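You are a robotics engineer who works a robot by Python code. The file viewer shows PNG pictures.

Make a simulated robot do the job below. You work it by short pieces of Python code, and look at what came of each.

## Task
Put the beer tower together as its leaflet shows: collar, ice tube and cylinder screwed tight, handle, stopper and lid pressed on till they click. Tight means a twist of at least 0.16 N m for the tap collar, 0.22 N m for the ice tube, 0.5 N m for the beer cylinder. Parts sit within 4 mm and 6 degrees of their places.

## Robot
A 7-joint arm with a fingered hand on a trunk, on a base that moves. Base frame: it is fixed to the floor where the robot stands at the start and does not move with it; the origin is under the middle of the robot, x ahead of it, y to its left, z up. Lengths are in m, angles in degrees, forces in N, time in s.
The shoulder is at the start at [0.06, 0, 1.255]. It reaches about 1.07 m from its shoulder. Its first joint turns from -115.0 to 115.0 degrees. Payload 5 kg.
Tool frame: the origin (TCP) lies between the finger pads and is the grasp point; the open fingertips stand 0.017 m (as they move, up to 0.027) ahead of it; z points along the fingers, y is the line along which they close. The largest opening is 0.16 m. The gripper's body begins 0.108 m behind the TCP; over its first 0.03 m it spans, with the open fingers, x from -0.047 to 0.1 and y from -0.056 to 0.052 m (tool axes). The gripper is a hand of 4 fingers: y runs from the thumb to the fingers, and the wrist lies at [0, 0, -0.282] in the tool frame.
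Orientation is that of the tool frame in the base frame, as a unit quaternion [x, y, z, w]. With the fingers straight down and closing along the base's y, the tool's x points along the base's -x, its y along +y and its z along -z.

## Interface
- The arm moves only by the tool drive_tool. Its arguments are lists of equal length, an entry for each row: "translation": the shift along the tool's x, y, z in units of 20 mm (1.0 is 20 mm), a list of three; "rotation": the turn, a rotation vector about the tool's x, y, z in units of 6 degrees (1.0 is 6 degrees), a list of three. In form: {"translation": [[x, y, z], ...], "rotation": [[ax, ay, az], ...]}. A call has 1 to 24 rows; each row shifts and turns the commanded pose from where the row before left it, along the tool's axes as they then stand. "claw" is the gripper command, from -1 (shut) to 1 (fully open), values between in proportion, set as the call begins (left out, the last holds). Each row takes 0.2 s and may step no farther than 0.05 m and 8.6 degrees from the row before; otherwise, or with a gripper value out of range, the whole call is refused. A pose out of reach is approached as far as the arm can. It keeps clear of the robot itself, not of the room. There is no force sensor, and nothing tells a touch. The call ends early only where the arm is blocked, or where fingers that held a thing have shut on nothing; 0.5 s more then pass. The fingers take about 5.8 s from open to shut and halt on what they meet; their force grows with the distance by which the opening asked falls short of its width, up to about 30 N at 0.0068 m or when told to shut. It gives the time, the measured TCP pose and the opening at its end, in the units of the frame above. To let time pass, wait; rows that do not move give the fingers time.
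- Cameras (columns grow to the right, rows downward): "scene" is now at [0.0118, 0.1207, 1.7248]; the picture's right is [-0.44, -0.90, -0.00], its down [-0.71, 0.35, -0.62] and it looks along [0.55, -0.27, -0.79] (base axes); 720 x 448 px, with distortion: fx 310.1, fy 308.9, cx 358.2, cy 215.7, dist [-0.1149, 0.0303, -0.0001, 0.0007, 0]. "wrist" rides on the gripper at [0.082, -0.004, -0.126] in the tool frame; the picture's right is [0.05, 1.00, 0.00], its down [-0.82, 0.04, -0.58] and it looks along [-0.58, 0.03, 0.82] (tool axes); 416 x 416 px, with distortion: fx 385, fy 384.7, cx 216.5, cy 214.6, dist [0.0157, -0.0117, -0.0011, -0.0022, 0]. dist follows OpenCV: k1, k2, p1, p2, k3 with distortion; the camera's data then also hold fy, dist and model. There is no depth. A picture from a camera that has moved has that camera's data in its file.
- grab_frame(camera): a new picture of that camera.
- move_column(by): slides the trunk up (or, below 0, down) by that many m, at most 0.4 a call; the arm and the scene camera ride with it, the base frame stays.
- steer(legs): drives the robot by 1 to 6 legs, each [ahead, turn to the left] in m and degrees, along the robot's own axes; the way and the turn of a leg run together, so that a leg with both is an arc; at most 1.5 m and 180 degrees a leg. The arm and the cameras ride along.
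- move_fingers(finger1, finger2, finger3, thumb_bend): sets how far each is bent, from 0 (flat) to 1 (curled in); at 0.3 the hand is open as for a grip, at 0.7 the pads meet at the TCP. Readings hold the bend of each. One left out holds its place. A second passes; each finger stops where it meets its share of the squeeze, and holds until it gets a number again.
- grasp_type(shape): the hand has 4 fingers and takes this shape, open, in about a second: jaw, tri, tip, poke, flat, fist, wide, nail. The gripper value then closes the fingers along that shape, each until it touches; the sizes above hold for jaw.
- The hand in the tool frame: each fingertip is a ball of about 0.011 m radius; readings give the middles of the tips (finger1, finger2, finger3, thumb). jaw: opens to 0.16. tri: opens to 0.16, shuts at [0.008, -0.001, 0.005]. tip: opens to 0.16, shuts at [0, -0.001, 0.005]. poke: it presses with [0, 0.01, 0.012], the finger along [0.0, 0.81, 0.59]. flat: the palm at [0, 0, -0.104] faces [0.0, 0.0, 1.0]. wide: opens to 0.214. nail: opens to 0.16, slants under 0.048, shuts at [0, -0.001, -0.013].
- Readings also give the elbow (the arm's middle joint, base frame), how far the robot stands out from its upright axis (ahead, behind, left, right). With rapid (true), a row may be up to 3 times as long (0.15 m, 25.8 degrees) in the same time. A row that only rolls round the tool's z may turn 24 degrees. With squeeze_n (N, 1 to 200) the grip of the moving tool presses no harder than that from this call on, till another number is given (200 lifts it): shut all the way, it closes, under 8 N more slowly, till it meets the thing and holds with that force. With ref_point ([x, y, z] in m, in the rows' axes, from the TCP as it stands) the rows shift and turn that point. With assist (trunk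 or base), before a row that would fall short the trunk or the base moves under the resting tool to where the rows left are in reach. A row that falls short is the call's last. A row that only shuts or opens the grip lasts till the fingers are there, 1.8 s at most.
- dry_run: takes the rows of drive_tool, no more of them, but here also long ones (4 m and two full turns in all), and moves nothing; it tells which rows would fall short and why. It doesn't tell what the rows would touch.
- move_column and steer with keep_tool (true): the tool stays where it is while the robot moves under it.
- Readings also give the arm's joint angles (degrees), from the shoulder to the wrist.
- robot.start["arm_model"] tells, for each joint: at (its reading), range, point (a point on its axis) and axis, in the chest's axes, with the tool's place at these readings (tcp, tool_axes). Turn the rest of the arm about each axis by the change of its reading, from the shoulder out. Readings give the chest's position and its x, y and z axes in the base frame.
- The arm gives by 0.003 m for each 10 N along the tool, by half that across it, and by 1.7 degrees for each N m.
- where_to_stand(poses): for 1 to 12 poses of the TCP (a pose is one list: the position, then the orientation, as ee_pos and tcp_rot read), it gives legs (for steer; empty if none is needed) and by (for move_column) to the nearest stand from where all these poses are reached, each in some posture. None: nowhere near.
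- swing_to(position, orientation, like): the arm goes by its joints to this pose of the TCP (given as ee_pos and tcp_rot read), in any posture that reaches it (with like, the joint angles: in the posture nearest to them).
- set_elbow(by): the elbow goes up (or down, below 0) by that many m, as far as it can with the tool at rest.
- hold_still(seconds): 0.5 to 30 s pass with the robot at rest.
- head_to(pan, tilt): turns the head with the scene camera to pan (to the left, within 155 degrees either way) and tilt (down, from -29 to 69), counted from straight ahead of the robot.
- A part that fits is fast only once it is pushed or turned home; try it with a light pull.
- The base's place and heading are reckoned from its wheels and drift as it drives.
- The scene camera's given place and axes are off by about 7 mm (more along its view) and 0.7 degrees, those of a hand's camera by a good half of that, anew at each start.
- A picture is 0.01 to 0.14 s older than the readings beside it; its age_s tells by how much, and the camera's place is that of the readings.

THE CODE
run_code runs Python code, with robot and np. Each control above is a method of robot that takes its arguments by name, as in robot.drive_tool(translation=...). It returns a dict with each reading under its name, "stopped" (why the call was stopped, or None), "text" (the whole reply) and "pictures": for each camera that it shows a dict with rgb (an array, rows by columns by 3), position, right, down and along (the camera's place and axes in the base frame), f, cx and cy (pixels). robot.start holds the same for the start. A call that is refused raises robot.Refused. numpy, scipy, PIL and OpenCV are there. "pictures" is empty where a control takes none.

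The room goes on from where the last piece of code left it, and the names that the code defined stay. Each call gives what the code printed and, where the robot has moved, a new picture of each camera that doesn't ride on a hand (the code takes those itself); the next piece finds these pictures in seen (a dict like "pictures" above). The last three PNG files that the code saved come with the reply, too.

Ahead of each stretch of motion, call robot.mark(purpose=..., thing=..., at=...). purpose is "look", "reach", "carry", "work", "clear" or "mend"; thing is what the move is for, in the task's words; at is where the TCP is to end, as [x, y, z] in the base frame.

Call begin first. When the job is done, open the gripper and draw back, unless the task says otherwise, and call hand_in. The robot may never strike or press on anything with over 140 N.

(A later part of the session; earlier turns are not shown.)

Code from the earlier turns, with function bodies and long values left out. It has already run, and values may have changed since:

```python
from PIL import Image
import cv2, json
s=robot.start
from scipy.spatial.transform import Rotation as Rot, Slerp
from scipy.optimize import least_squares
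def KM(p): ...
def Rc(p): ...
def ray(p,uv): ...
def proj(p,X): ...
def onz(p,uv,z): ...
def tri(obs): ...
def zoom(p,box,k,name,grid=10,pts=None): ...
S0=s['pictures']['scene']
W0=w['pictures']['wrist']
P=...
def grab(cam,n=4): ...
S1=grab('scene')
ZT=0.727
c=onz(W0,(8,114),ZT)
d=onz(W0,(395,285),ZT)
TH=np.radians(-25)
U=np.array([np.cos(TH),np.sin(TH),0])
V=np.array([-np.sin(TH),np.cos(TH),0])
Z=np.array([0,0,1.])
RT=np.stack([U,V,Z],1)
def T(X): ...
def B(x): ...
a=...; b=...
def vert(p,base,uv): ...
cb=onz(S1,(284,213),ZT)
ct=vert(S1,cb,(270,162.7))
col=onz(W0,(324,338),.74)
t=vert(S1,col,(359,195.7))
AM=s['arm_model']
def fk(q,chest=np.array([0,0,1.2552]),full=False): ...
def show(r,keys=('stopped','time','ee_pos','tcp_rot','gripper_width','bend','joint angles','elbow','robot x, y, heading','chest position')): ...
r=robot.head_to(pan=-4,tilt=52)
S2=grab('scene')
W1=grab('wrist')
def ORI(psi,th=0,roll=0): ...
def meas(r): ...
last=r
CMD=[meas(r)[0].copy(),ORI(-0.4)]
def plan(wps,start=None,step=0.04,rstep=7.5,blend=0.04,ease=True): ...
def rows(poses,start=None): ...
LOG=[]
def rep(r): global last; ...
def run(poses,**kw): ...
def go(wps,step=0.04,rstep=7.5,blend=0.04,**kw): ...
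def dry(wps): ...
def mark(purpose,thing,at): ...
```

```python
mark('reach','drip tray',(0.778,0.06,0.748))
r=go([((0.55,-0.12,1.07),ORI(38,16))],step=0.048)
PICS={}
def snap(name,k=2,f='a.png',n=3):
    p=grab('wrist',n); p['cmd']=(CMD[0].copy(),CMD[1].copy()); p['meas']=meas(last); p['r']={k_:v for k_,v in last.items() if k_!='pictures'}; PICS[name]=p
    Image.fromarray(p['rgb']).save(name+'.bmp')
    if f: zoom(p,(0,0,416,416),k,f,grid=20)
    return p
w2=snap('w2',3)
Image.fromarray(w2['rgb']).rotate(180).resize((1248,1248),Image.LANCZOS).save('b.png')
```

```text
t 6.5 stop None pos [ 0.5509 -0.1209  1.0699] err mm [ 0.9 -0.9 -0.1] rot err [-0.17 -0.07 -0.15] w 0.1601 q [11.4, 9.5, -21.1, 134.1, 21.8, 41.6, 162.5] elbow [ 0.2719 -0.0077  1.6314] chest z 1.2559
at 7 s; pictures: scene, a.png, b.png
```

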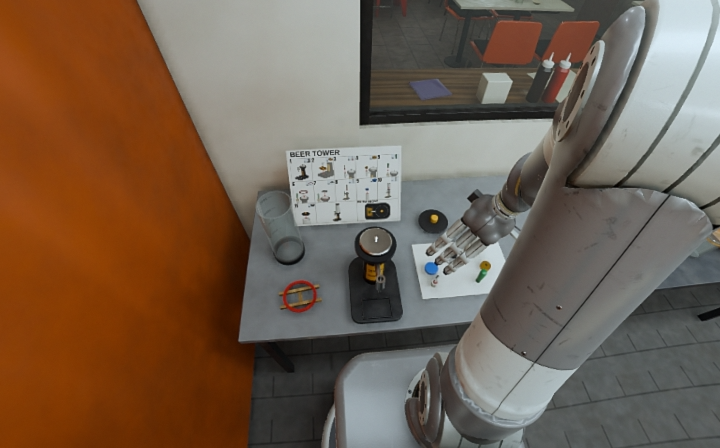

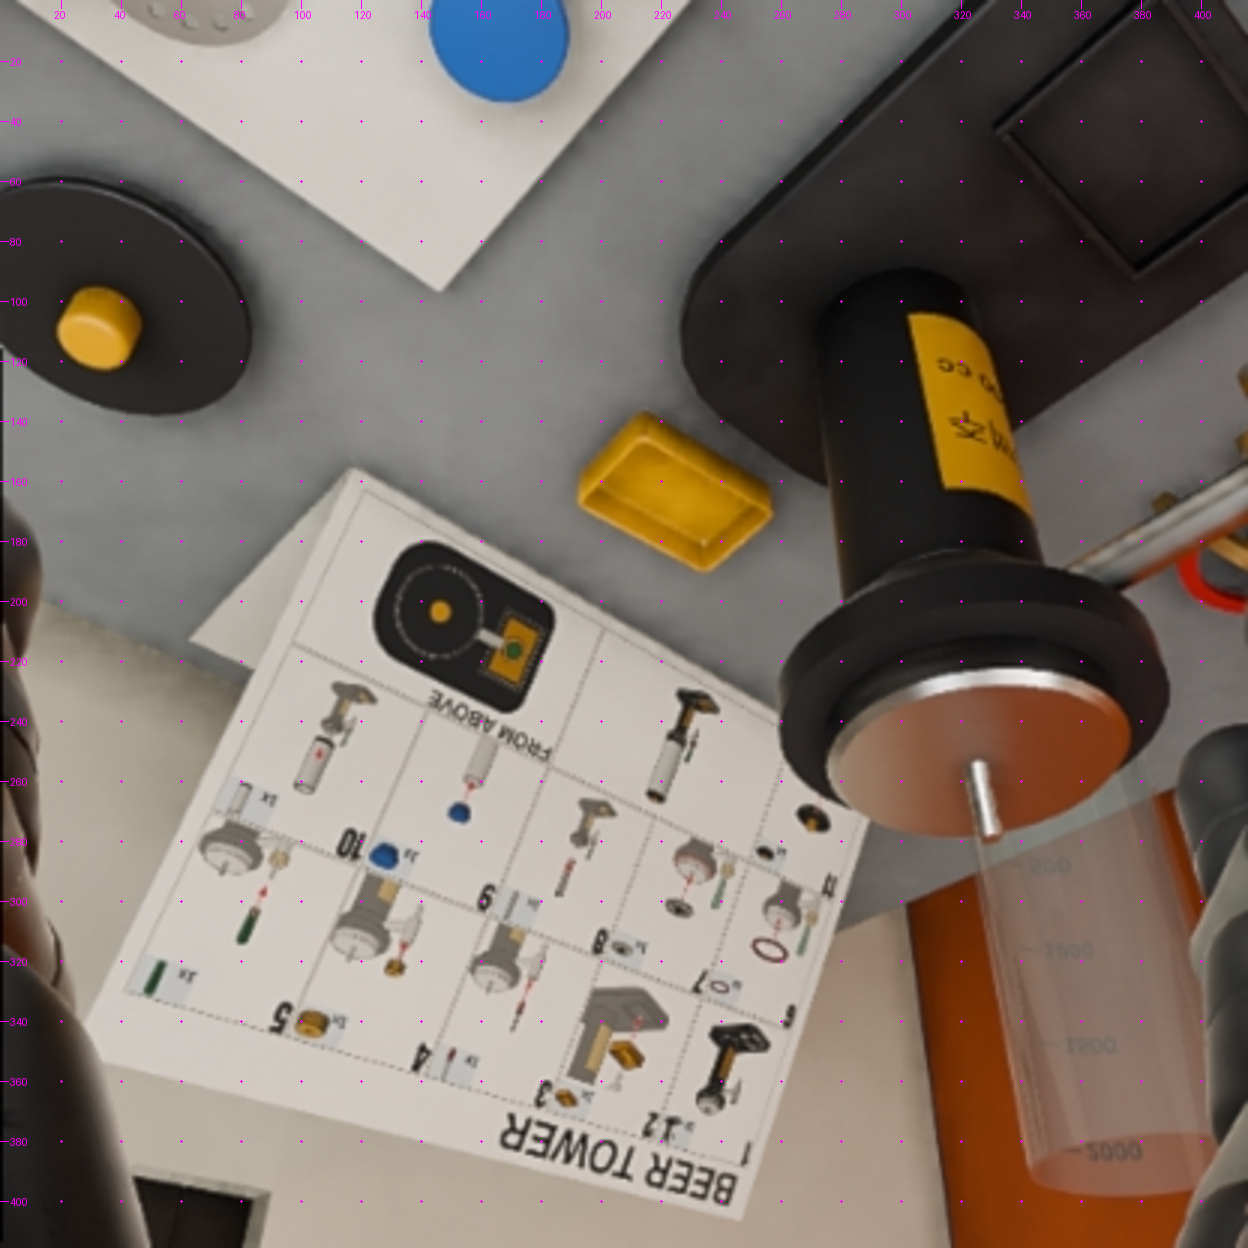

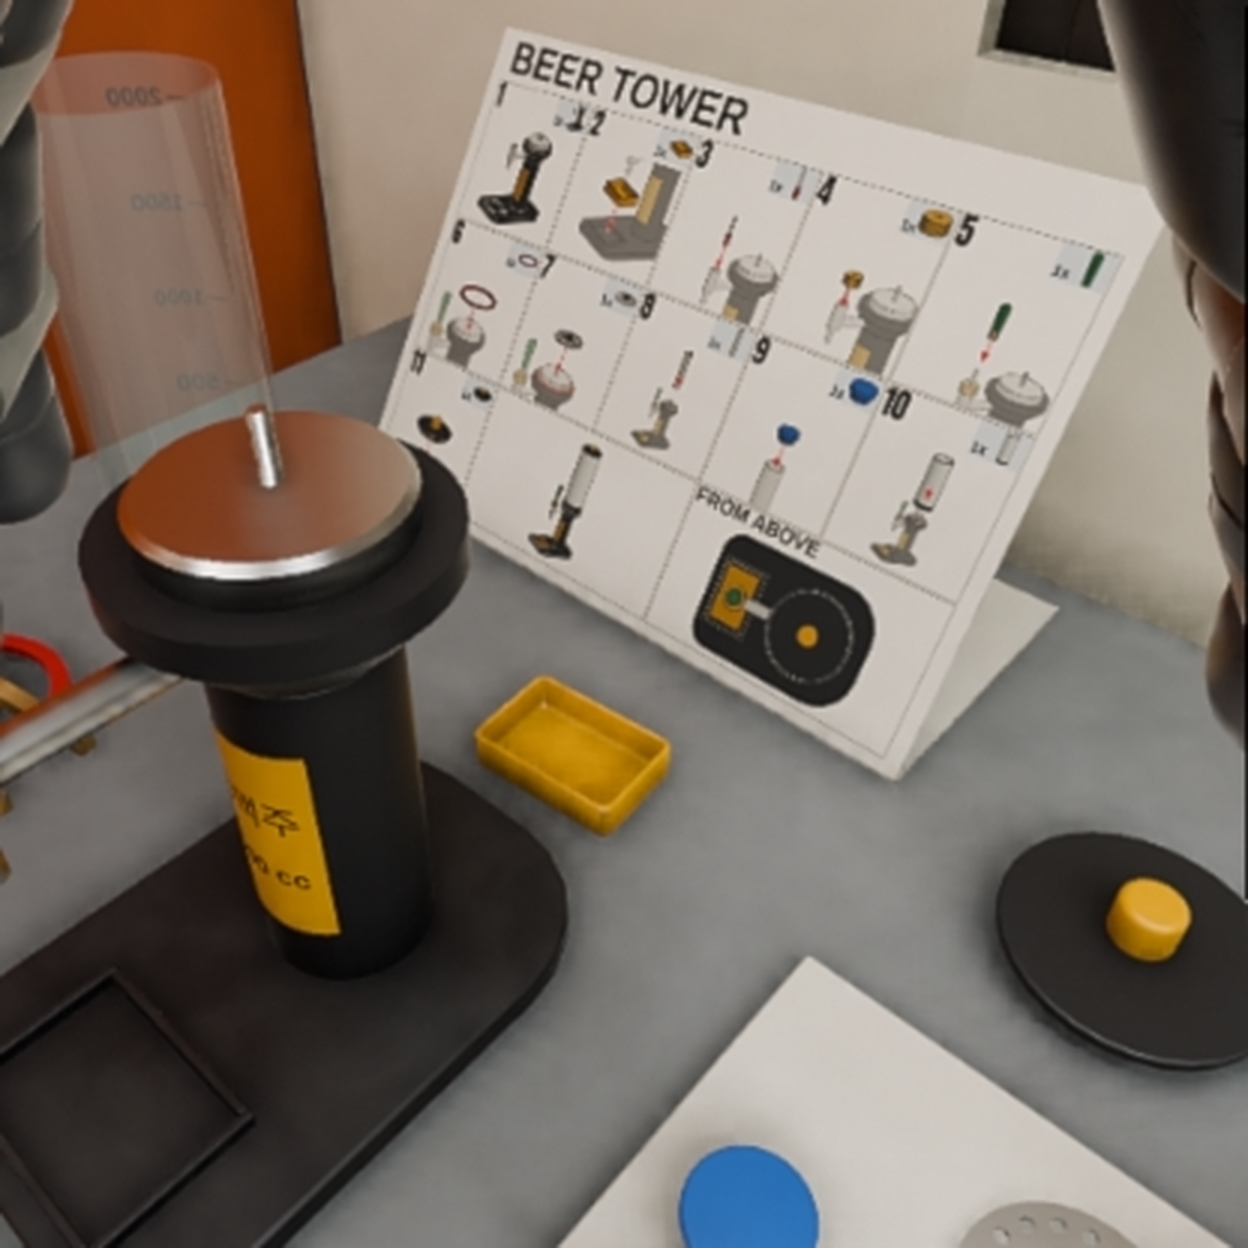

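```python
src=np.float32([[247,406],[24,352],[116.5,154.5],[293,258]])
src=np.float32([[246.5,405.5],[23,350.5],[117,155],[293,259]])
H=cv2.getPerspectiveTransform(src,np.float32([[0,0],[1400,0],[1400,990],[0,990]]))
Image.fromarray(cv2.warpPerspective(w2['rgb'],H,(1400,990),flags=cv2.INTER_CUBIC)).save('a.png')
zoom(w2,(180,125,270,200),12,'b.png',grid=5)
zoom(W0,(258,345,318,390),18,'c.png',grid=5)
```

```text
at 7 s; pictures: a.png, b.png, c.png
```

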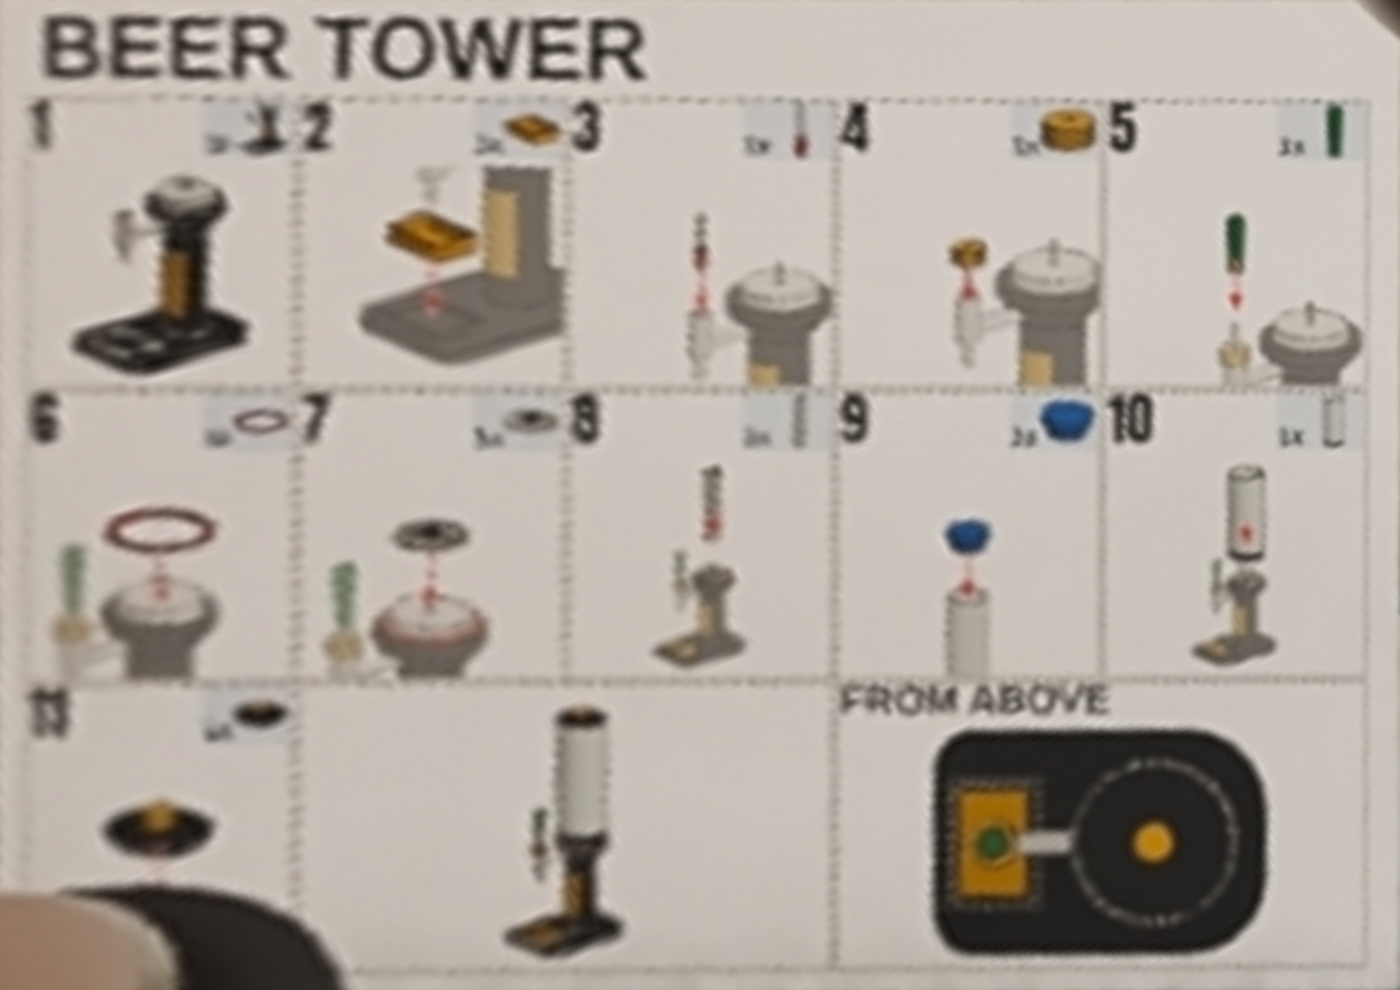

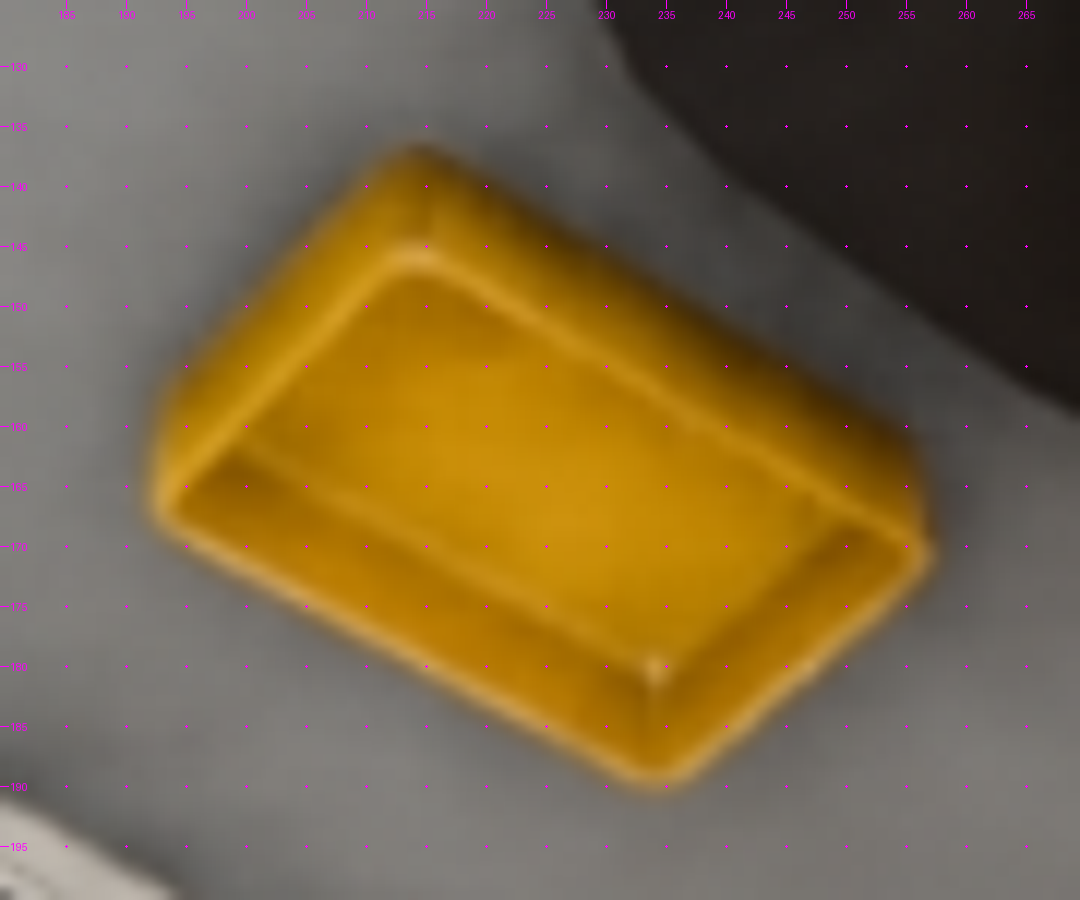

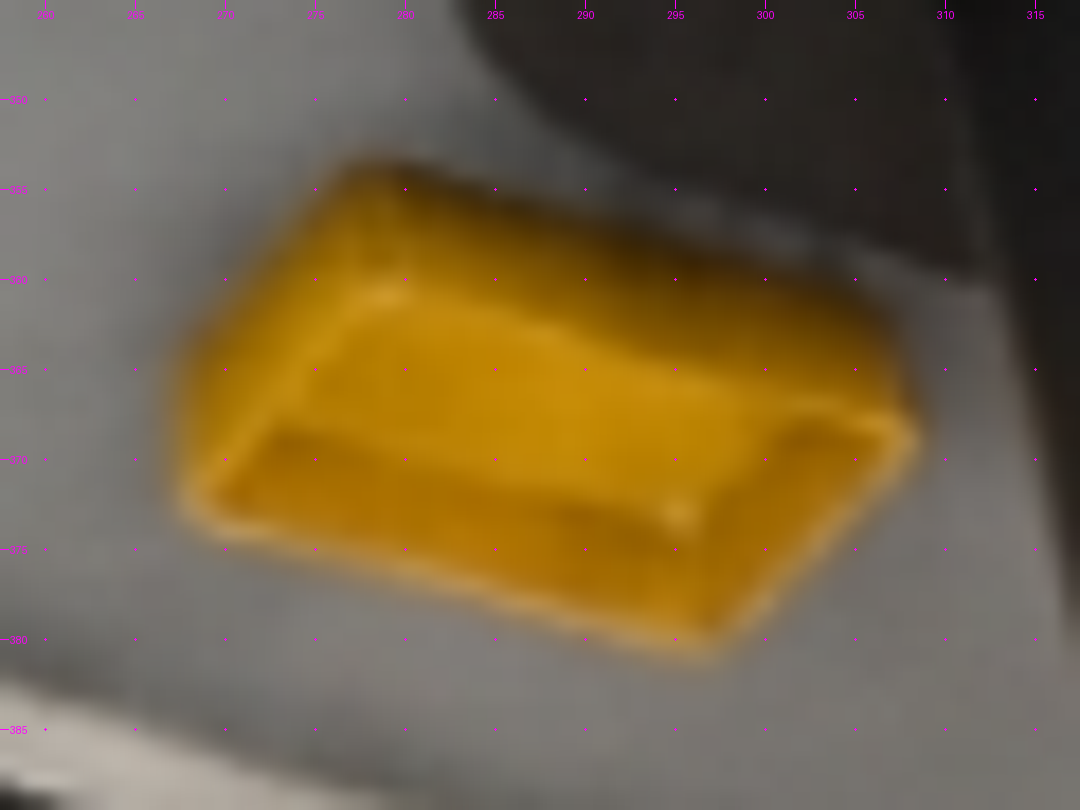

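```python
def toT(p):
    if p.get('T'): return p
    for k in('position','right','down','along'): p[k]=T(p[k])
    p['T']=True; return p
for p in (S0,S1,S2,W0,W1,w2): toT(p)
_grab=grab
def grab(cam,n=3): return toT(_grab(cam,n))
for uv in [(213.8,144.3),(191.3,167.3),(234.5,191.3),(258.3,170.3)]: print(onz(w2,uv,ZT+0.018))
print(onz(w2,(214.3,135.7),ZT), onz(w2,(146,96.5),ZT+.001), onz(W1,(358.7,342.7),ZT+.001),tri([(w2,(146,96.5)),(W1,(358.7,342.7))]), onz(w2,(117,155),ZT))
r=go([((0.77,-0.025,0.86),ORI(86,22))],step=0.048,claw=0.15)
w3=snap('w3',3); print(r['fingertips'],r['bend'])
```

```text
[0.7493 0.0371 0.745 ]
[0.8069 0.041  0.745 ]
[0.8028 0.127  0.745 ]
[0.7434 0.1217 0.745 ]
[0.7485 0.0369 0.727 ] [ 0.7578 -0.074   0.728 ] [ 0.7664 -0.0707  0.728 ] (array([ 0.7504, -0.0778,  0.7397]), [0.0007, 0.0007]) [ 0.8772 -0.0506  0.727 ]
t 8.6 stop None pos [ 0.7699 -0.0241  0.8596] err mm [-0.1  0.9 -0.4] rot err [0.16 0.32 0.03] w 0.0923 q [12.7, 59.0, -2.8, 86.3, 21.3, 52.6, 128.2] elbow [ 0.5193 -0.0541  1.4213] chest z 1.2558
[[0.0297, 0.0564, 0.0062], [0.0008, 0.0553, 0.0063], [-0.0307, 0.056, 0.0058], [0.0001, -0.0596, 0.0046]] [0.47, 0.47, 0.47, 0.47]
at 9 s; pictures: scene, a.png
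```

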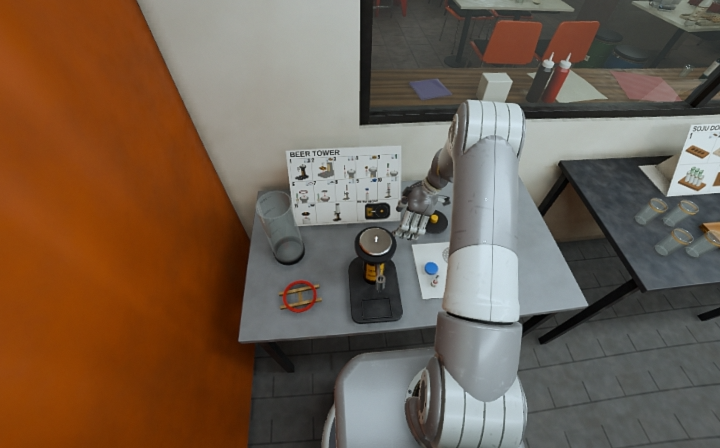

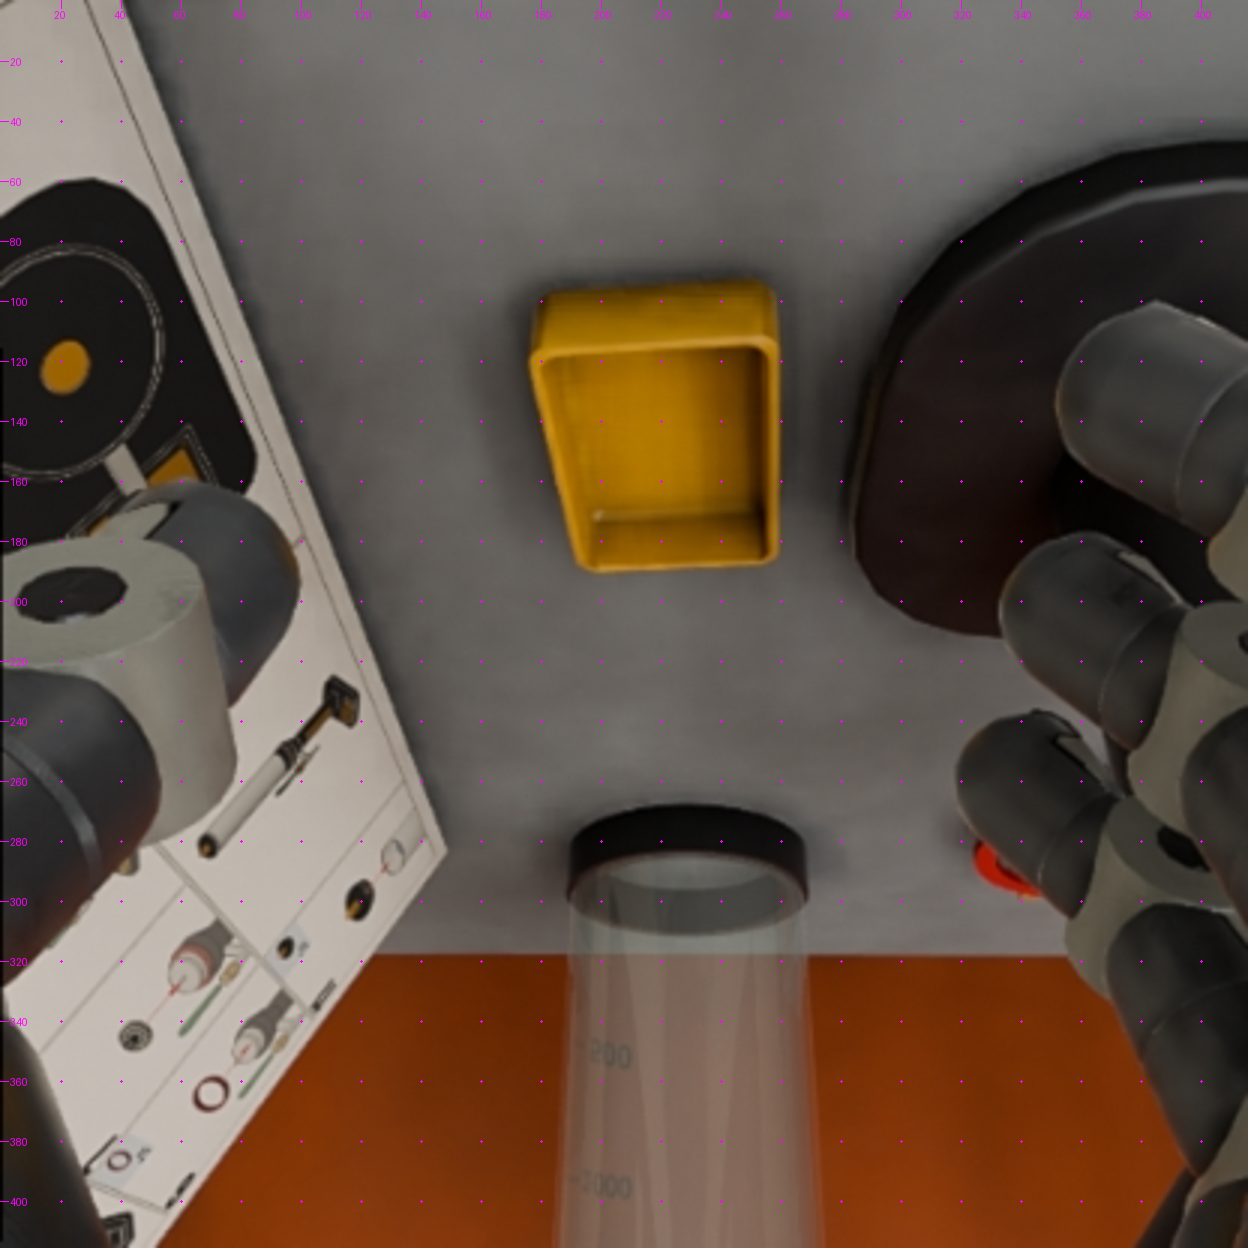

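```python
for n in ('w2','w3'):
    p=PICS[n]
    for nm,(pp,R) in (('cmd',p['cmd']),('meas',p['meas'])):
        print(n,nm,R.T@(p['position']-pp),(R.T@Rc(p)).T.ravel())
pp,R=meas(s); print(R.T@(W0['position']-pp),(R.T@Rc(W0)).T.ravel())
pp,R=w3['meas']
def sph(p,c,rad,n=40):
    d=c-p['position'];L=np.linalg.norm(d);d/=L;a=np.cross(d,p['down']);a/=np.linalg.norm(a);b=np.cross(d,a);t=np.linspace(0,2*np.pi,n)
    return c-d*rad**2/L+rad*np.sqrt(1-(rad/L)**2)*(np.outer(np.cos(t),a)+np.outer(np.sin(t),b))
pts=np.vstack([sph(w3,pp+R@np.array(t),0.011) for t in [[.03,.056,.006],[0,.056,.006],[-.03,.056,.006],[0,-.059,.0044]]])
zoom(w3,(0,60,416,320),3,'a.png',grid=0,pts=pts)
zoom(w3,(165,80,305,215),8,'b.png',grid=5)
zoom(w3,(300,90,416,310),6,'c.png',grid=10,pts=pts)
```

```text
w2 cmd [ 0.0819 -0.0048 -0.1263] [ 0.0506  0.9987  0.0044 -0.8154  0.0439 -0.5772 -0.5767  0.0256  0.8166]
w2 meas [ 0.0822 -0.0041 -0.1263] [ 0.0524  0.9986  0.0008 -0.8148  0.0432 -0.5781 -0.5774  0.0296  0.816 ]
w3 cmd [ 0.0824 -0.0043 -0.1255] [ 0.051   0.9987 -0.0062 -0.8129  0.0379 -0.5812 -0.5802  0.0346  0.8138]
w3 meas [ 0.0828 -0.0039 -0.1264] [ 0.0527  0.9986 -0.0006 -0.8143  0.0426 -0.579  -0.5781  0.031   0.8154]
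[ 0.0813 -0.0053 -0.124 ] [ 0.0485  0.9989  0.0005 -0.8154  0.0399 -0.5775 -0.577   0.0276  0.8163]
at 9 s; pictures: a.png, b.png, c.png
```

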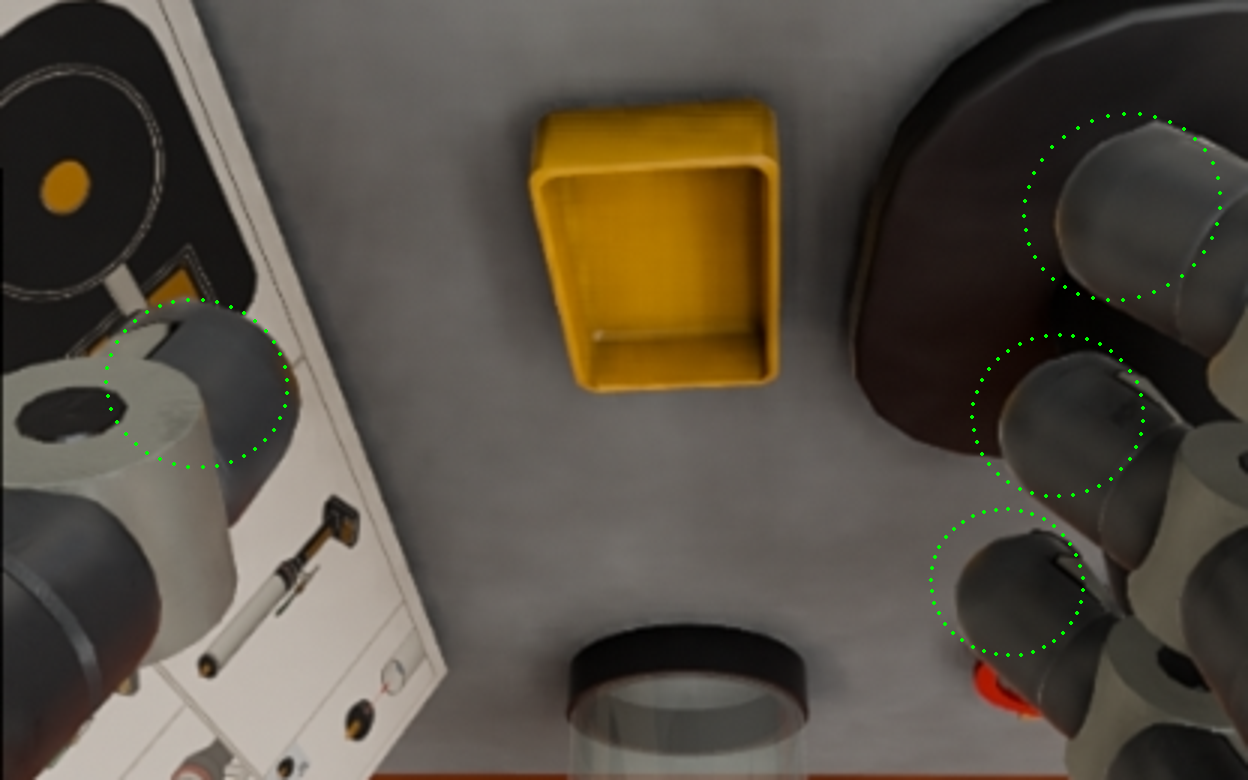

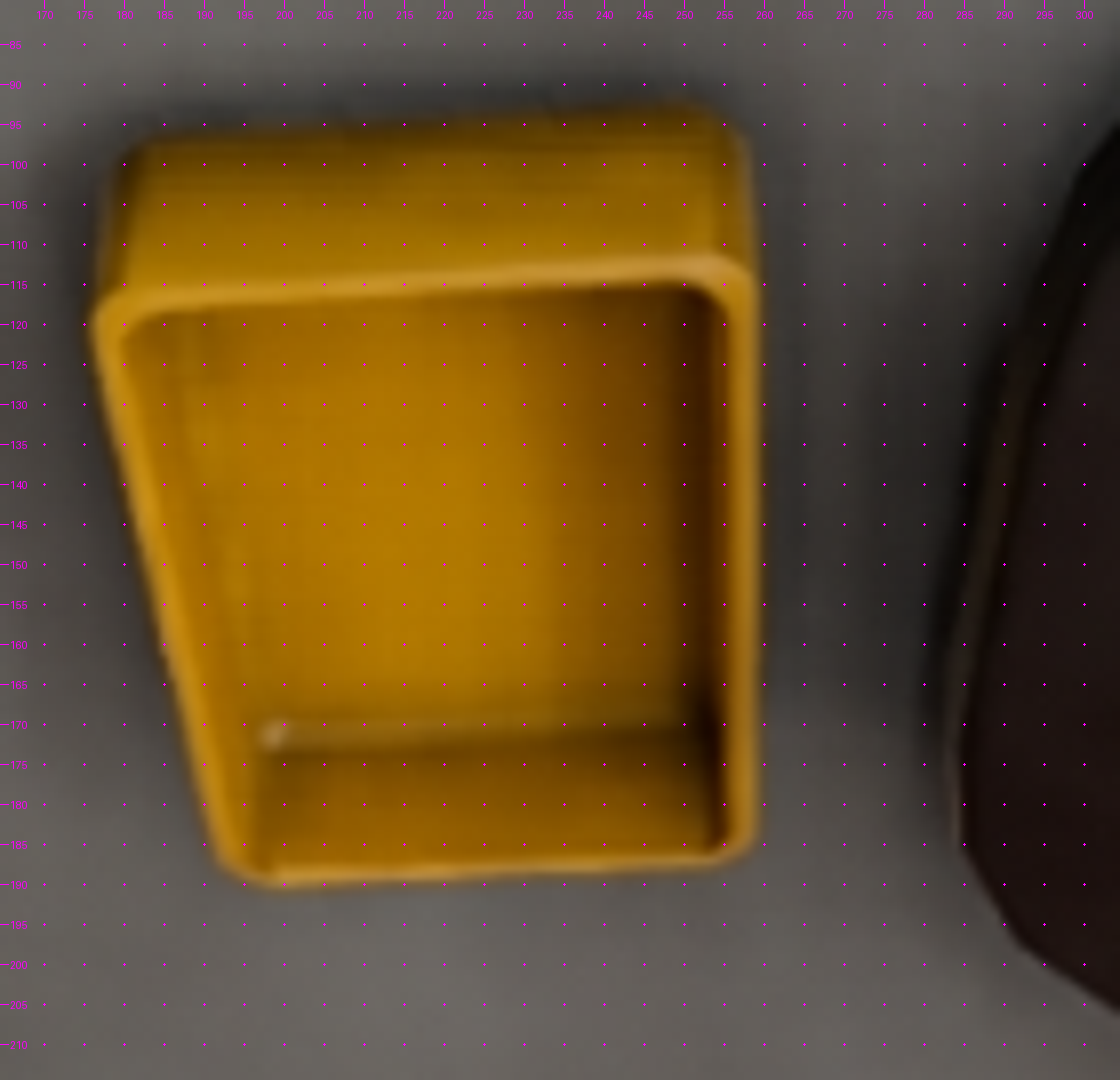

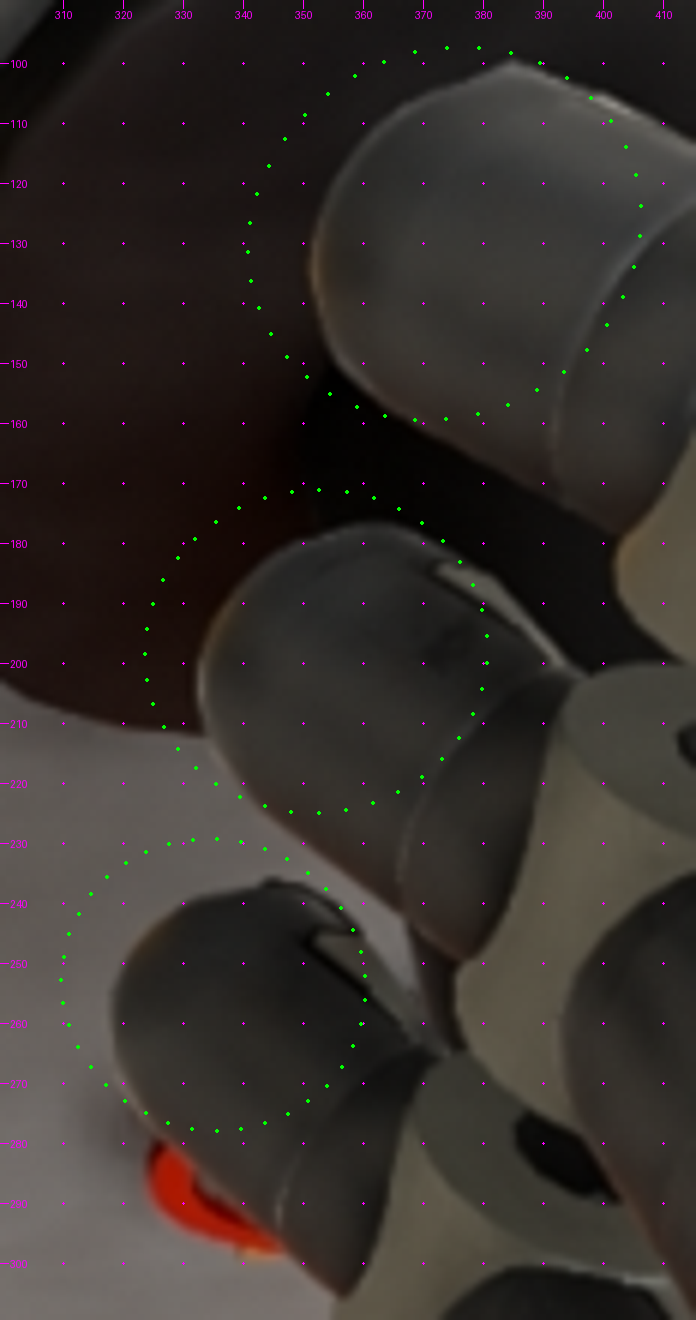

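```python
from scipy.ndimage import map_coordinates, gaussian_filter
CP=np.array([0.0821,-0.0042,-0.1259]); CR=Rot.from_matrix(np.array([[0.0510,0.9987,0.0003],[-0.8150,0.0418,-0.5780],[-0.5773,0.0293,0.8160]]).T).as_matrix()
PICS['W1']=W1
def keepraw(p):
    if 'raw' not in p: p['raw']=(p['position'].copy(),Rot.from_matrix(Rc(p)).as_matrix())
CAL=np.zeros(6)
def campose(p,cal,d=np.zeros(6)):
    keepraw(p); o,R=p['raw']; x=cal+d
    return o+R@x[:3],R@Rot.from_rotvec(x[3:]).as_matrix()
def setcam(p,d=np.zeros(6)):
    o,R=campose(p,CAL,d); p['position']=o;p['right'],p['down'],p['along']=R.T
    o,R=campose(p,np.zeros(6),d); Rt=R@CR.T; p['tool']=(o-Rt@CP,Rt)
def toolcam(p):
    q=dict(p); q['position']=CP+CR@CAL[:3]; q['right'],q['down'],q['along']=(CR@Rot.from_rotvec(CAL[3:]).as_matrix()).T; return q
def und(p,uv):
    x=cv2.undistortPointsIter(np.array(uv,float).reshape(-1,1,2),KM(p),np.array(p['dist']),None,None,(3,100,1e-9))[:,0]
    d=np.c_[x,np.ones(len(x))]; return d/np.linalg.norm(d,axis=1)[:,None]
OBS={'tNR':{'w2':(213.8,144.3),'w3':(259.5,110.5)},'tFR':{'w2':(191.3,167.3),'w3':(175,116.3)},'tFL':{'w2':(234.5,191.3),'w3':(192.5,190.8)},'tNL':{'w2':(258.3,170.3),'w3':(259.2,188)},
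'lknob':{'w2':(146.3,203.2),'w3':(21.7,121.8),'W1':(386.3,392.7)},'lcross':{'w2':(200.3,208.7),'w3':(100.5,178.7)},'l11':{'w2':(270.5,272.3),'w3':(119.5,299.5)},
'matFL':{'w2':(146,96.8),'W1':(358.7,342.7)},'leafBR':{'w2':(117,155),'W1':(354,371.7)},'lidknob':{'w2':(31.3,113),'W1':(308,377)}}
FING=[([.03,.056,.006],0,[(351.3,133),(354,120),(360,111),(368,105.5),(353,145),(358,152)]),
([0,.056,.006],0,[(332.5,203),(335,193),(341,185),(350,179),(335,214),(341,223)]),
([-.03,.056,.006],0,[(318,258),(320,250),(325,243.5),(333,239),(320,269),(325,277)]),
([0,-.059,.0044],1,[(99.2,193),(68,160.3),(89.5,171),(94.5,211)])]
CIRC={}  # name: dict(x0=[u,v,z,r], obs={view:pts})
def circ_res(o,R,D,c,rad,n=np.array([0,0,1.])):
    # pixel-like distance of rays D (camera axes) from a circle
    d=D@R.T; t=((c-o)@n)/(d@n); X=o+d*t[:,None]; e=X-c; L=np.linalg.norm(e,axis=1); e/=L[:,None]
    tang=np.cross(n,e); m=np.cross(tang,d); m/=np.linalg.norm(m,axis=1)[:,None]
    return (L-rad)*np.abs(np.sum(m*e,1))/t*385
def BA(verbose=True):
    global CAL,PT
    names=list(OBS); cn=list(CIRC); views=sorted({v for o in OBS.values() for v in o}|{v for c in CIRC.values() for v in c['obs']})
    X0=np.array([tri([(PICS[v],uv) for v,uv in OBS[n].items()])[0] for n in names])
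    D={(n,v):und(PICS[v],uv)[0] for n in names for v,uv in OBS[n].items()}
    DC={(n,v):und(PICS[v],uv) for n in cn for v,uv in CIRC[n]['obs'].items()}
    FD=[(np.array(c),k,und(w3,uv)) for c,k,uv in FING]
    nv=len(views)
    def f(x,out=False):
        cal=x[:6];rad=x[6:8];dv=x[8:8+6*nv].reshape(-1,6);X=x[8+6*nv:8+6*nv+3*len(names)].reshape(-1,3);C=x[8+6*nv+3*len(names):].reshape(-1,4)
        res=[cal[:3]/.003,cal[3:]/np.radians(.35),(rad-[.0105,.012])/.001,(dv[:,:3]/.0005).ravel(),(dv[:,3:]/np.radians(.08)).ravel()]
        cp={v:campose(PICS[v],cal,dv[i]) for i,v in enumerate(views)}; info={}
        for i,n in enumerate(names):
            for v in OBS[n]:
                o,R=cp[v];e=R.T@(X[i]-o);d=D[n,v];q=(e[:2]/e[2]-d[:2]/d[2])*385;res.append(q/.6);info[n,v]=np.abs(q).max()
        for i,n in enumerate(cn):
            for v in CIRC[n]['obs']:
                q=circ_res(*cp[v],DC[n,v],C[i,:3],C[i,3]);res.append(q/.5*min(1,np.sqrt(8/len(q))));info[n,v]=np.sqrt(np.mean(q**2))
        o=CP+CR@cal[:3];R=CR@Rot.from_rotvec(cal[3:]).as_matrix()
        for j,(c,k,d) in enumerate(FD):
            q=(np.linalg.norm(np.cross(d@R.T,c-o),axis=1)-rad[k]);res.append(q/.0008);info['f',j]=np.abs(q).max()*1000
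        return (info,X,dv,C) if out else np.concatenate(res)
    x0=np.r_[CAL,.0105,.012,np.zeros(6*nv),X0.ravel(),np.ravel([CIRC[n]['x0'] for n in cn])]
    so=least_squares(f,x0,x_scale=1e-3,loss='soft_l1',f_scale=2.5,max_nfev=40)
    info,X,dv,C=f(so.x,True); CAL=so.x[:6].copy(); sd=np.sqrt(np.diag(np.linalg.pinv(so.jac.T@so.jac)))
    for v in PICS: setcam(PICS[v],dv[views.index(v)] if v in views else np.zeros(6))
    PT=dict(zip(names,X))
    for n,c in zip(cn,C): CIRC[n]['x0']=c.copy()
    print('CAL mm',CAL[:3]*1e3,'+-',sd[:3]*1e3,'deg',np.degrees(CAL[3:]),'+-',np.degrees(sd[3:6]),'rad',so.x[6:8])
    print('big res',{k:round(float(v),1) for k,v in info.items() if v>.9})
    if verbose:
        for i,n in enumerate(names): print(n,PT[n],np.round(sd[8+6*nv+3*i:][:3]*1e3,1))
    for i,n in enumerate(cn): print(n,C[i],np.round(sd[8+6*nv+3*len(names)+4*i:][:4]*1e3,1))
BA()
_snap=snap
def snap(name,k=3,f='a.png',n=3):
    p=_snap(name,k,f,n); setcam(p); return p
print('tray bottom',vert(w3,(PT['tNR']+PT['tFR'])/2,(217,94.3)))
for uv in [(283.5,175),(284.5,155),(290,125),(300,105),(320,87),(345,73),(380,63),(410,60)]: print(uv,onz(w3,uv,0.742))
print(onz(w3,(410,46.5),0.727))
```

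```text
CAL mm [-1.4584 -1.4907  3.1204] +- [0.8052 0.5278 1.3713] deg [ 0.3143  0.1175 -0.0207] +- [0.17   0.1743 0.1758] rad [0.0103 0.0122]
big res {}
tNR [0.7445 0.0323 0.7449] [1.1 1.8 2.3]
tFR [0.8013 0.0366 0.7452] [1.1 2.3 2.9]
tFL [0.7954 0.1197 0.7468] [1.2 2.7 2.6]
tNL [0.7384 0.1159 0.7464] [1.2 2.2 2.3]
lknob [0.8903 0.0179 0.7699] [2.3 2.8 3.3]
lcross [0.8737 0.1121 0.7394] [1.8 3.3 3.3]
l11 [0.8989 0.3126 0.7731] [2.1 4.4 3. ]
matFL [ 0.7521 -0.0768  0.7307] [3.5 2.  4.4]
leafBR [ 0.8731 -0.0532  0.7251] [5.7 2.6 5.5]
lidknob [ 0.8548 -0.1805  0.755 ] [4.3 1.7 4.5]
tray bottom [0.773  0.0345 0.7259]
(283.5, 175) [0.7191 0.1042 0.742 ]
(284.5, 155) [0.7214 0.0796 0.742 ]
(290, 125) [0.7216 0.0482 0.742 ]
(300, 105) [0.7176 0.0302 0.742 ]
(320, 87) [0.7073 0.0158 0.742 ]
(345, 73) [0.6943 0.0055 0.742 ]
(380, 63) [ 0.6755 -0.0012  0.742 ]
(410, 60) [ 0.6586 -0.003   0.742 ]
[ 0.6542 -0.0017  0.727 ]
at 9 s; pictures: none, as the robot has not moved
```

```python
r=robot.move_fingers(finger1=0.0,finger2=0.51,finger3=0.47,thumb_bend=0.49); rep(r); print(r['fingertips'],r['bend'])
```

```text
t 9.9 stop None pos [ 0.7707 -0.0253  0.8605] err mm [ 0.7 -0.3  0.5] rot err [ 0.13  0.08 -0.02] w 0.1444 q [12.9, 58.8, -2.6, 86.7, 21.6, 52.1, 128.0] elbow [ 0.5165 -0.0558  1.4219] chest z 1.2557
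[[0.0296, 0.1025, -0.0028], [0.0006, 0.0491, 0.0058], [-0.0307, 0.056, 0.0058], [0.0002, -0.0548, 0.0048]] [0.22, 0.51, 0.47, 0.46]
at 10 s; pictures: scene
```

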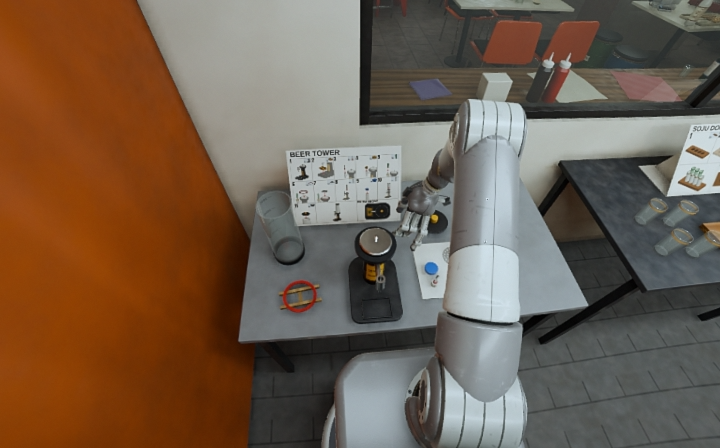

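```python
r=go([((0.775,0.03,0.785),ORI(94,24))],step=0.03)
w4=snap('w4'); print(r['fingertips'],r['bend'])
```

```text
t 11.4 stop None pos [0.7755 0.03   0.7835] err mm [ 0.5  0.  -1.5] rot err [0.16 0.3  0.23] w 0.1683 q [10.8, 69.4, 1.1, 78.8, 19.9, 50.8, 125.1] elbow [ 0.5476 -0.0478  1.3555] chest z 1.2563
[[0.0299, 0.1256, -0.0154], [0.0006, 0.0491, 0.0058], [-0.0307, 0.056, 0.0058], [0.0001, -0.0542, 0.004]] [0.0, 0.51, 0.47, 0.44]
at 11 s; pictures: scene, a.png
```

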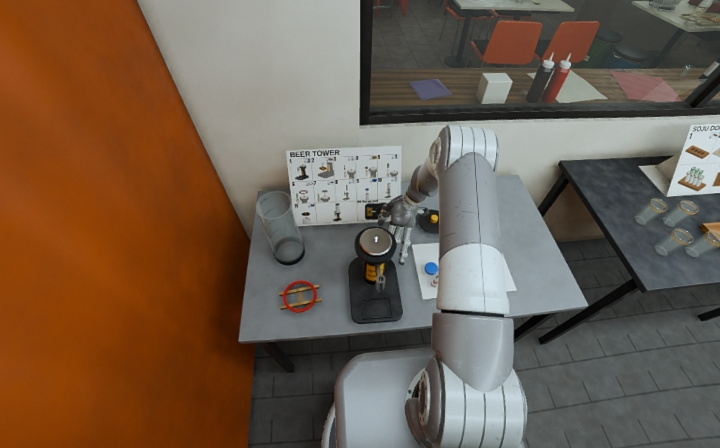

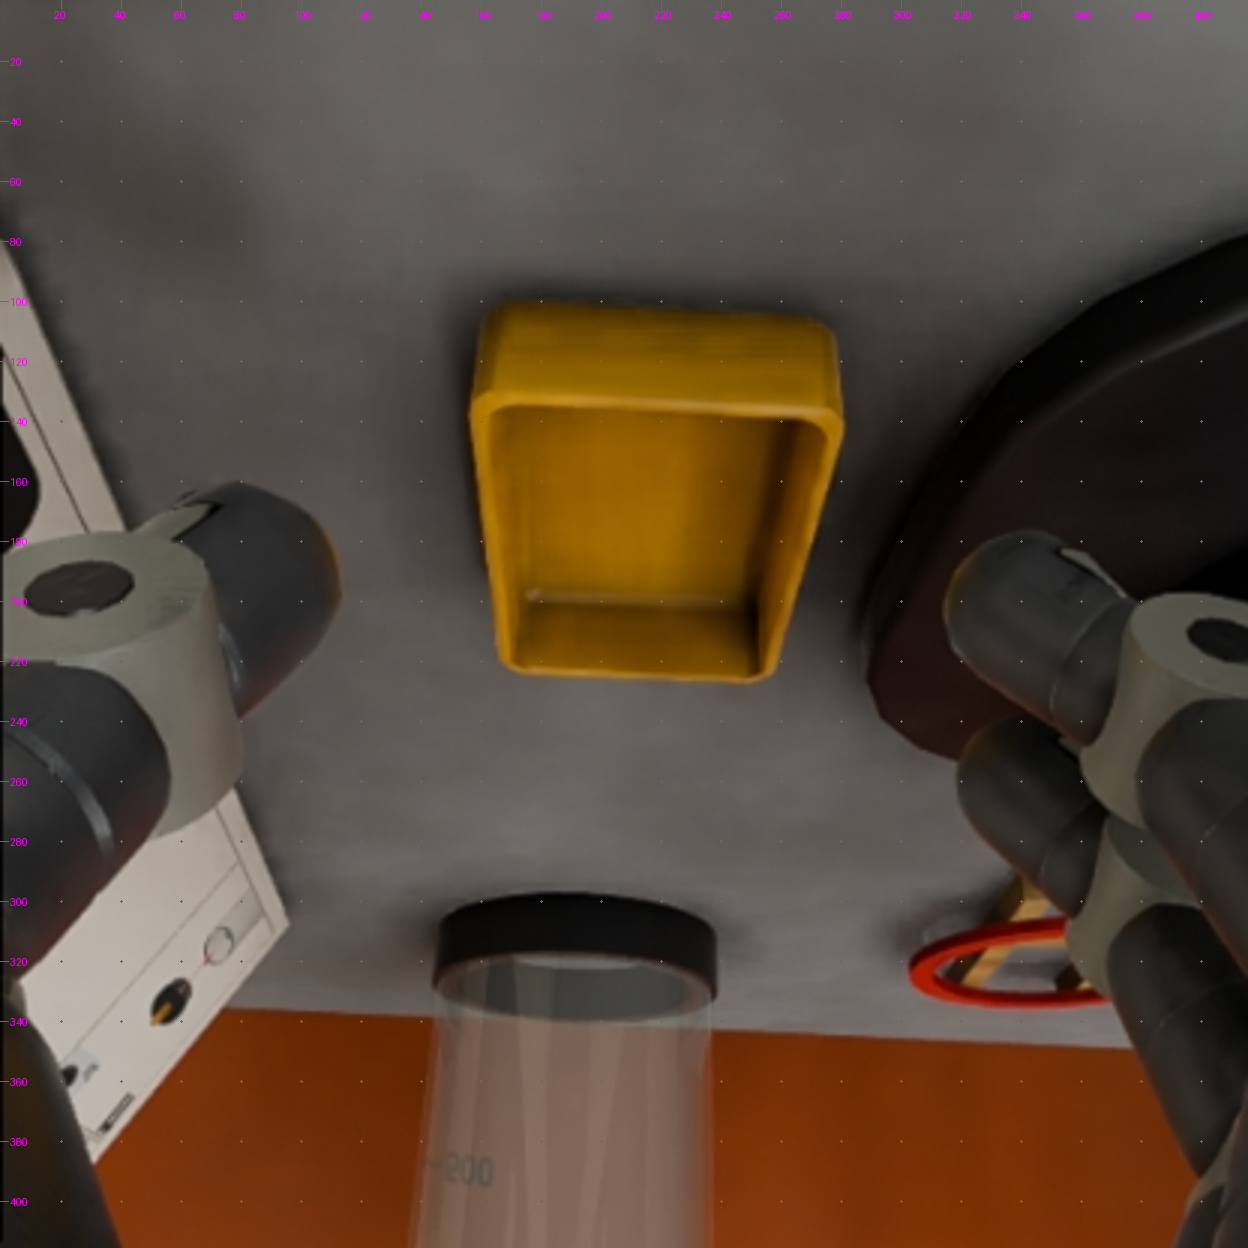

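```python
def edges(p,pts,search=3.0,sig=0.7,minmag=3,uv=False,closed=False,wts=None):
    """subpixel edge points near a projected polyline"""
    q=np.array(pts,float) if uv else proj(p,pts)
    tg=np.gradient(q,axis=0); tg/=np.linalg.norm(tg,axis=1)[:,None]; n=np.c_[-tg[:,1],tg[:,0]]
    im=gaussian_filter(p['rgb'].astype(float),(sig,sig,0)); ss=np.arange(-search,search+.01,.25); out=[]
    Hh,Ww=im.shape[:2]
    for a,b,t_ in zip(q,n,tg):
        if not(3<a[0]<Ww-4 and 3<a[1]<Hh-4): continue
        prof=0
        for k in(-1,0,1):
            xy=a+k*t_+np.outer(ss,b); prof=prof+np.stack([map_coordinates(im[...,c],[xy[:,1],xy[:,0]],order=1,mode='nearest') for c in range(3)],1)/3
        g=np.gradient(gaussian_filter(prof,(2,0),mode='nearest'),.25,axis=0)
        g=np.linalg.norm(g,axis=1) if wts is None else g@np.array(wts)
        i=np.argmax(g)
        if 1<i<len(ss)-2 and g[i]>minmag:
            d=(g[i-1]-g[i+1])/(2*(g[i-1]-2*g[i]+g[i+1])); out.append(a+b*(ss[i]+d*.25))
    return np.array(out).reshape(-1,2)
def line(p,a,b,search=2.5,**k):
    e=edges(p,np.linspace(a,b,24)[3:-3],search,uv=True,**k); v=cv2.fitLine(e.astype(np.float32),cv2.DIST_HUBER,0,.01,.01).ravel().astype(float); return np.array([v[1],-v[0],v[0]*v[3]-v[1]*v[2]])
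def quad(p,c,**k):
    L=[line(p,np.array(c[i]),np.array(c[(i+1)%4]),**k) for i in range(4)]; o=[]
    for i in range(4):
        x=np.cross(L[i-1],L[i]); o.append(x[:2]/x[2])
    return np.array(o)
def circle(c,rad,a0=0,a1=360,n=48,R=np.eye(3)):
    t=np.radians(np.linspace(a0,a1,n)); return np.array(c[:3])+rad*(np.outer(np.cos(t),R[:,0])+np.outer(np.sin(t),R[:,1]))
q=quad(w4,[(282,134.5),(155.5,128.5),(166.3,224),(257.5,227.3)],search=2); print(q)
for n,x in zip(['tNR','tFR','tFL','tNL'],q): OBS[n]['w4']=tuple(x)
OBS['l11']['w4']=(56.7,333.5); OBS['leafBL']={'w3':(148.7,283.5),'w4':(96,307.5)}
BA()
print('tray bottom',vert(w4,(PT['tNR']+PT['tFR'])/2,(220,102)))
for uv in [(288.5,215),(297,187),(312,163),(335,138),(365,121),(410,103)]: print(uv,onz(w4,uv,0.741))
for uv in [(330,127),(365,99),(410,79)]: print(uv,onz(w4,uv,0.726))
zoom(w4,(140,60,416,270),5,'a.png')
```

```text
[[283.1779 135.5219]
 [154.8531 129.2615]
 [166.7297 224.0322]
 [256.4682 227.5893]]
CAL mm [-1.3989 -1.3659  3.0831] +- [0.791  0.4739 1.3486] deg [ 0.3566  0.101  -0.0334] +- [0.1413 0.1662 0.1664] rad [0.0103 0.0122]
big res {}
tNR [0.745  0.0328 0.7437] [1.  1.6 1.7]
tFR [0.8026 0.0378 0.743 ] [0.9 2.1 2.3]
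tFL [0.7963 0.121  0.7449] [0.9 2.3 1.9]
tNL [0.7392 0.1172 0.7446] [1.  1.9 1.6]
lknob [0.8922 0.0189 0.768 ] [2.  2.6 2.8]
lcross [0.8753 0.1136 0.7374] [1.6 3.1 2.8]
l11 [0.9009 0.3154 0.771 ] [1.6 3.7 2.2]
matFL [ 0.7525 -0.0765  0.7296] [3.4 2.  4.3]
leafBR [ 0.8742 -0.0528  0.7236] [5.6 2.6 5.4]
lidknob [ 0.8556 -0.1804  0.7539] [4.3 1.7 4.4]
leafBL [0.8785 0.3718 0.7258] [ 2.6 11.5  4.6]
tray bottom [0.7737 0.0353 0.724 ]
(288.5, 215) [0.7215 0.1047 0.741 ]
(297, 187) [0.7254 0.0747 0.741 ]
(312, 163) [0.7242 0.0532 0.741 ]
(335, 138) [0.7198 0.0339 0.741 ]
(365, 121) [0.711  0.0217 0.741 ]
(410, 103) [0.6972 0.0094 0.741 ]
(330, 127) [0.717  0.0421 0.726 ]
(365, 99) [0.7078 0.0224 0.726 ]
(410, 79) [0.6936 0.0091 0.726 ]
at 11 s; pictures: a.png
```

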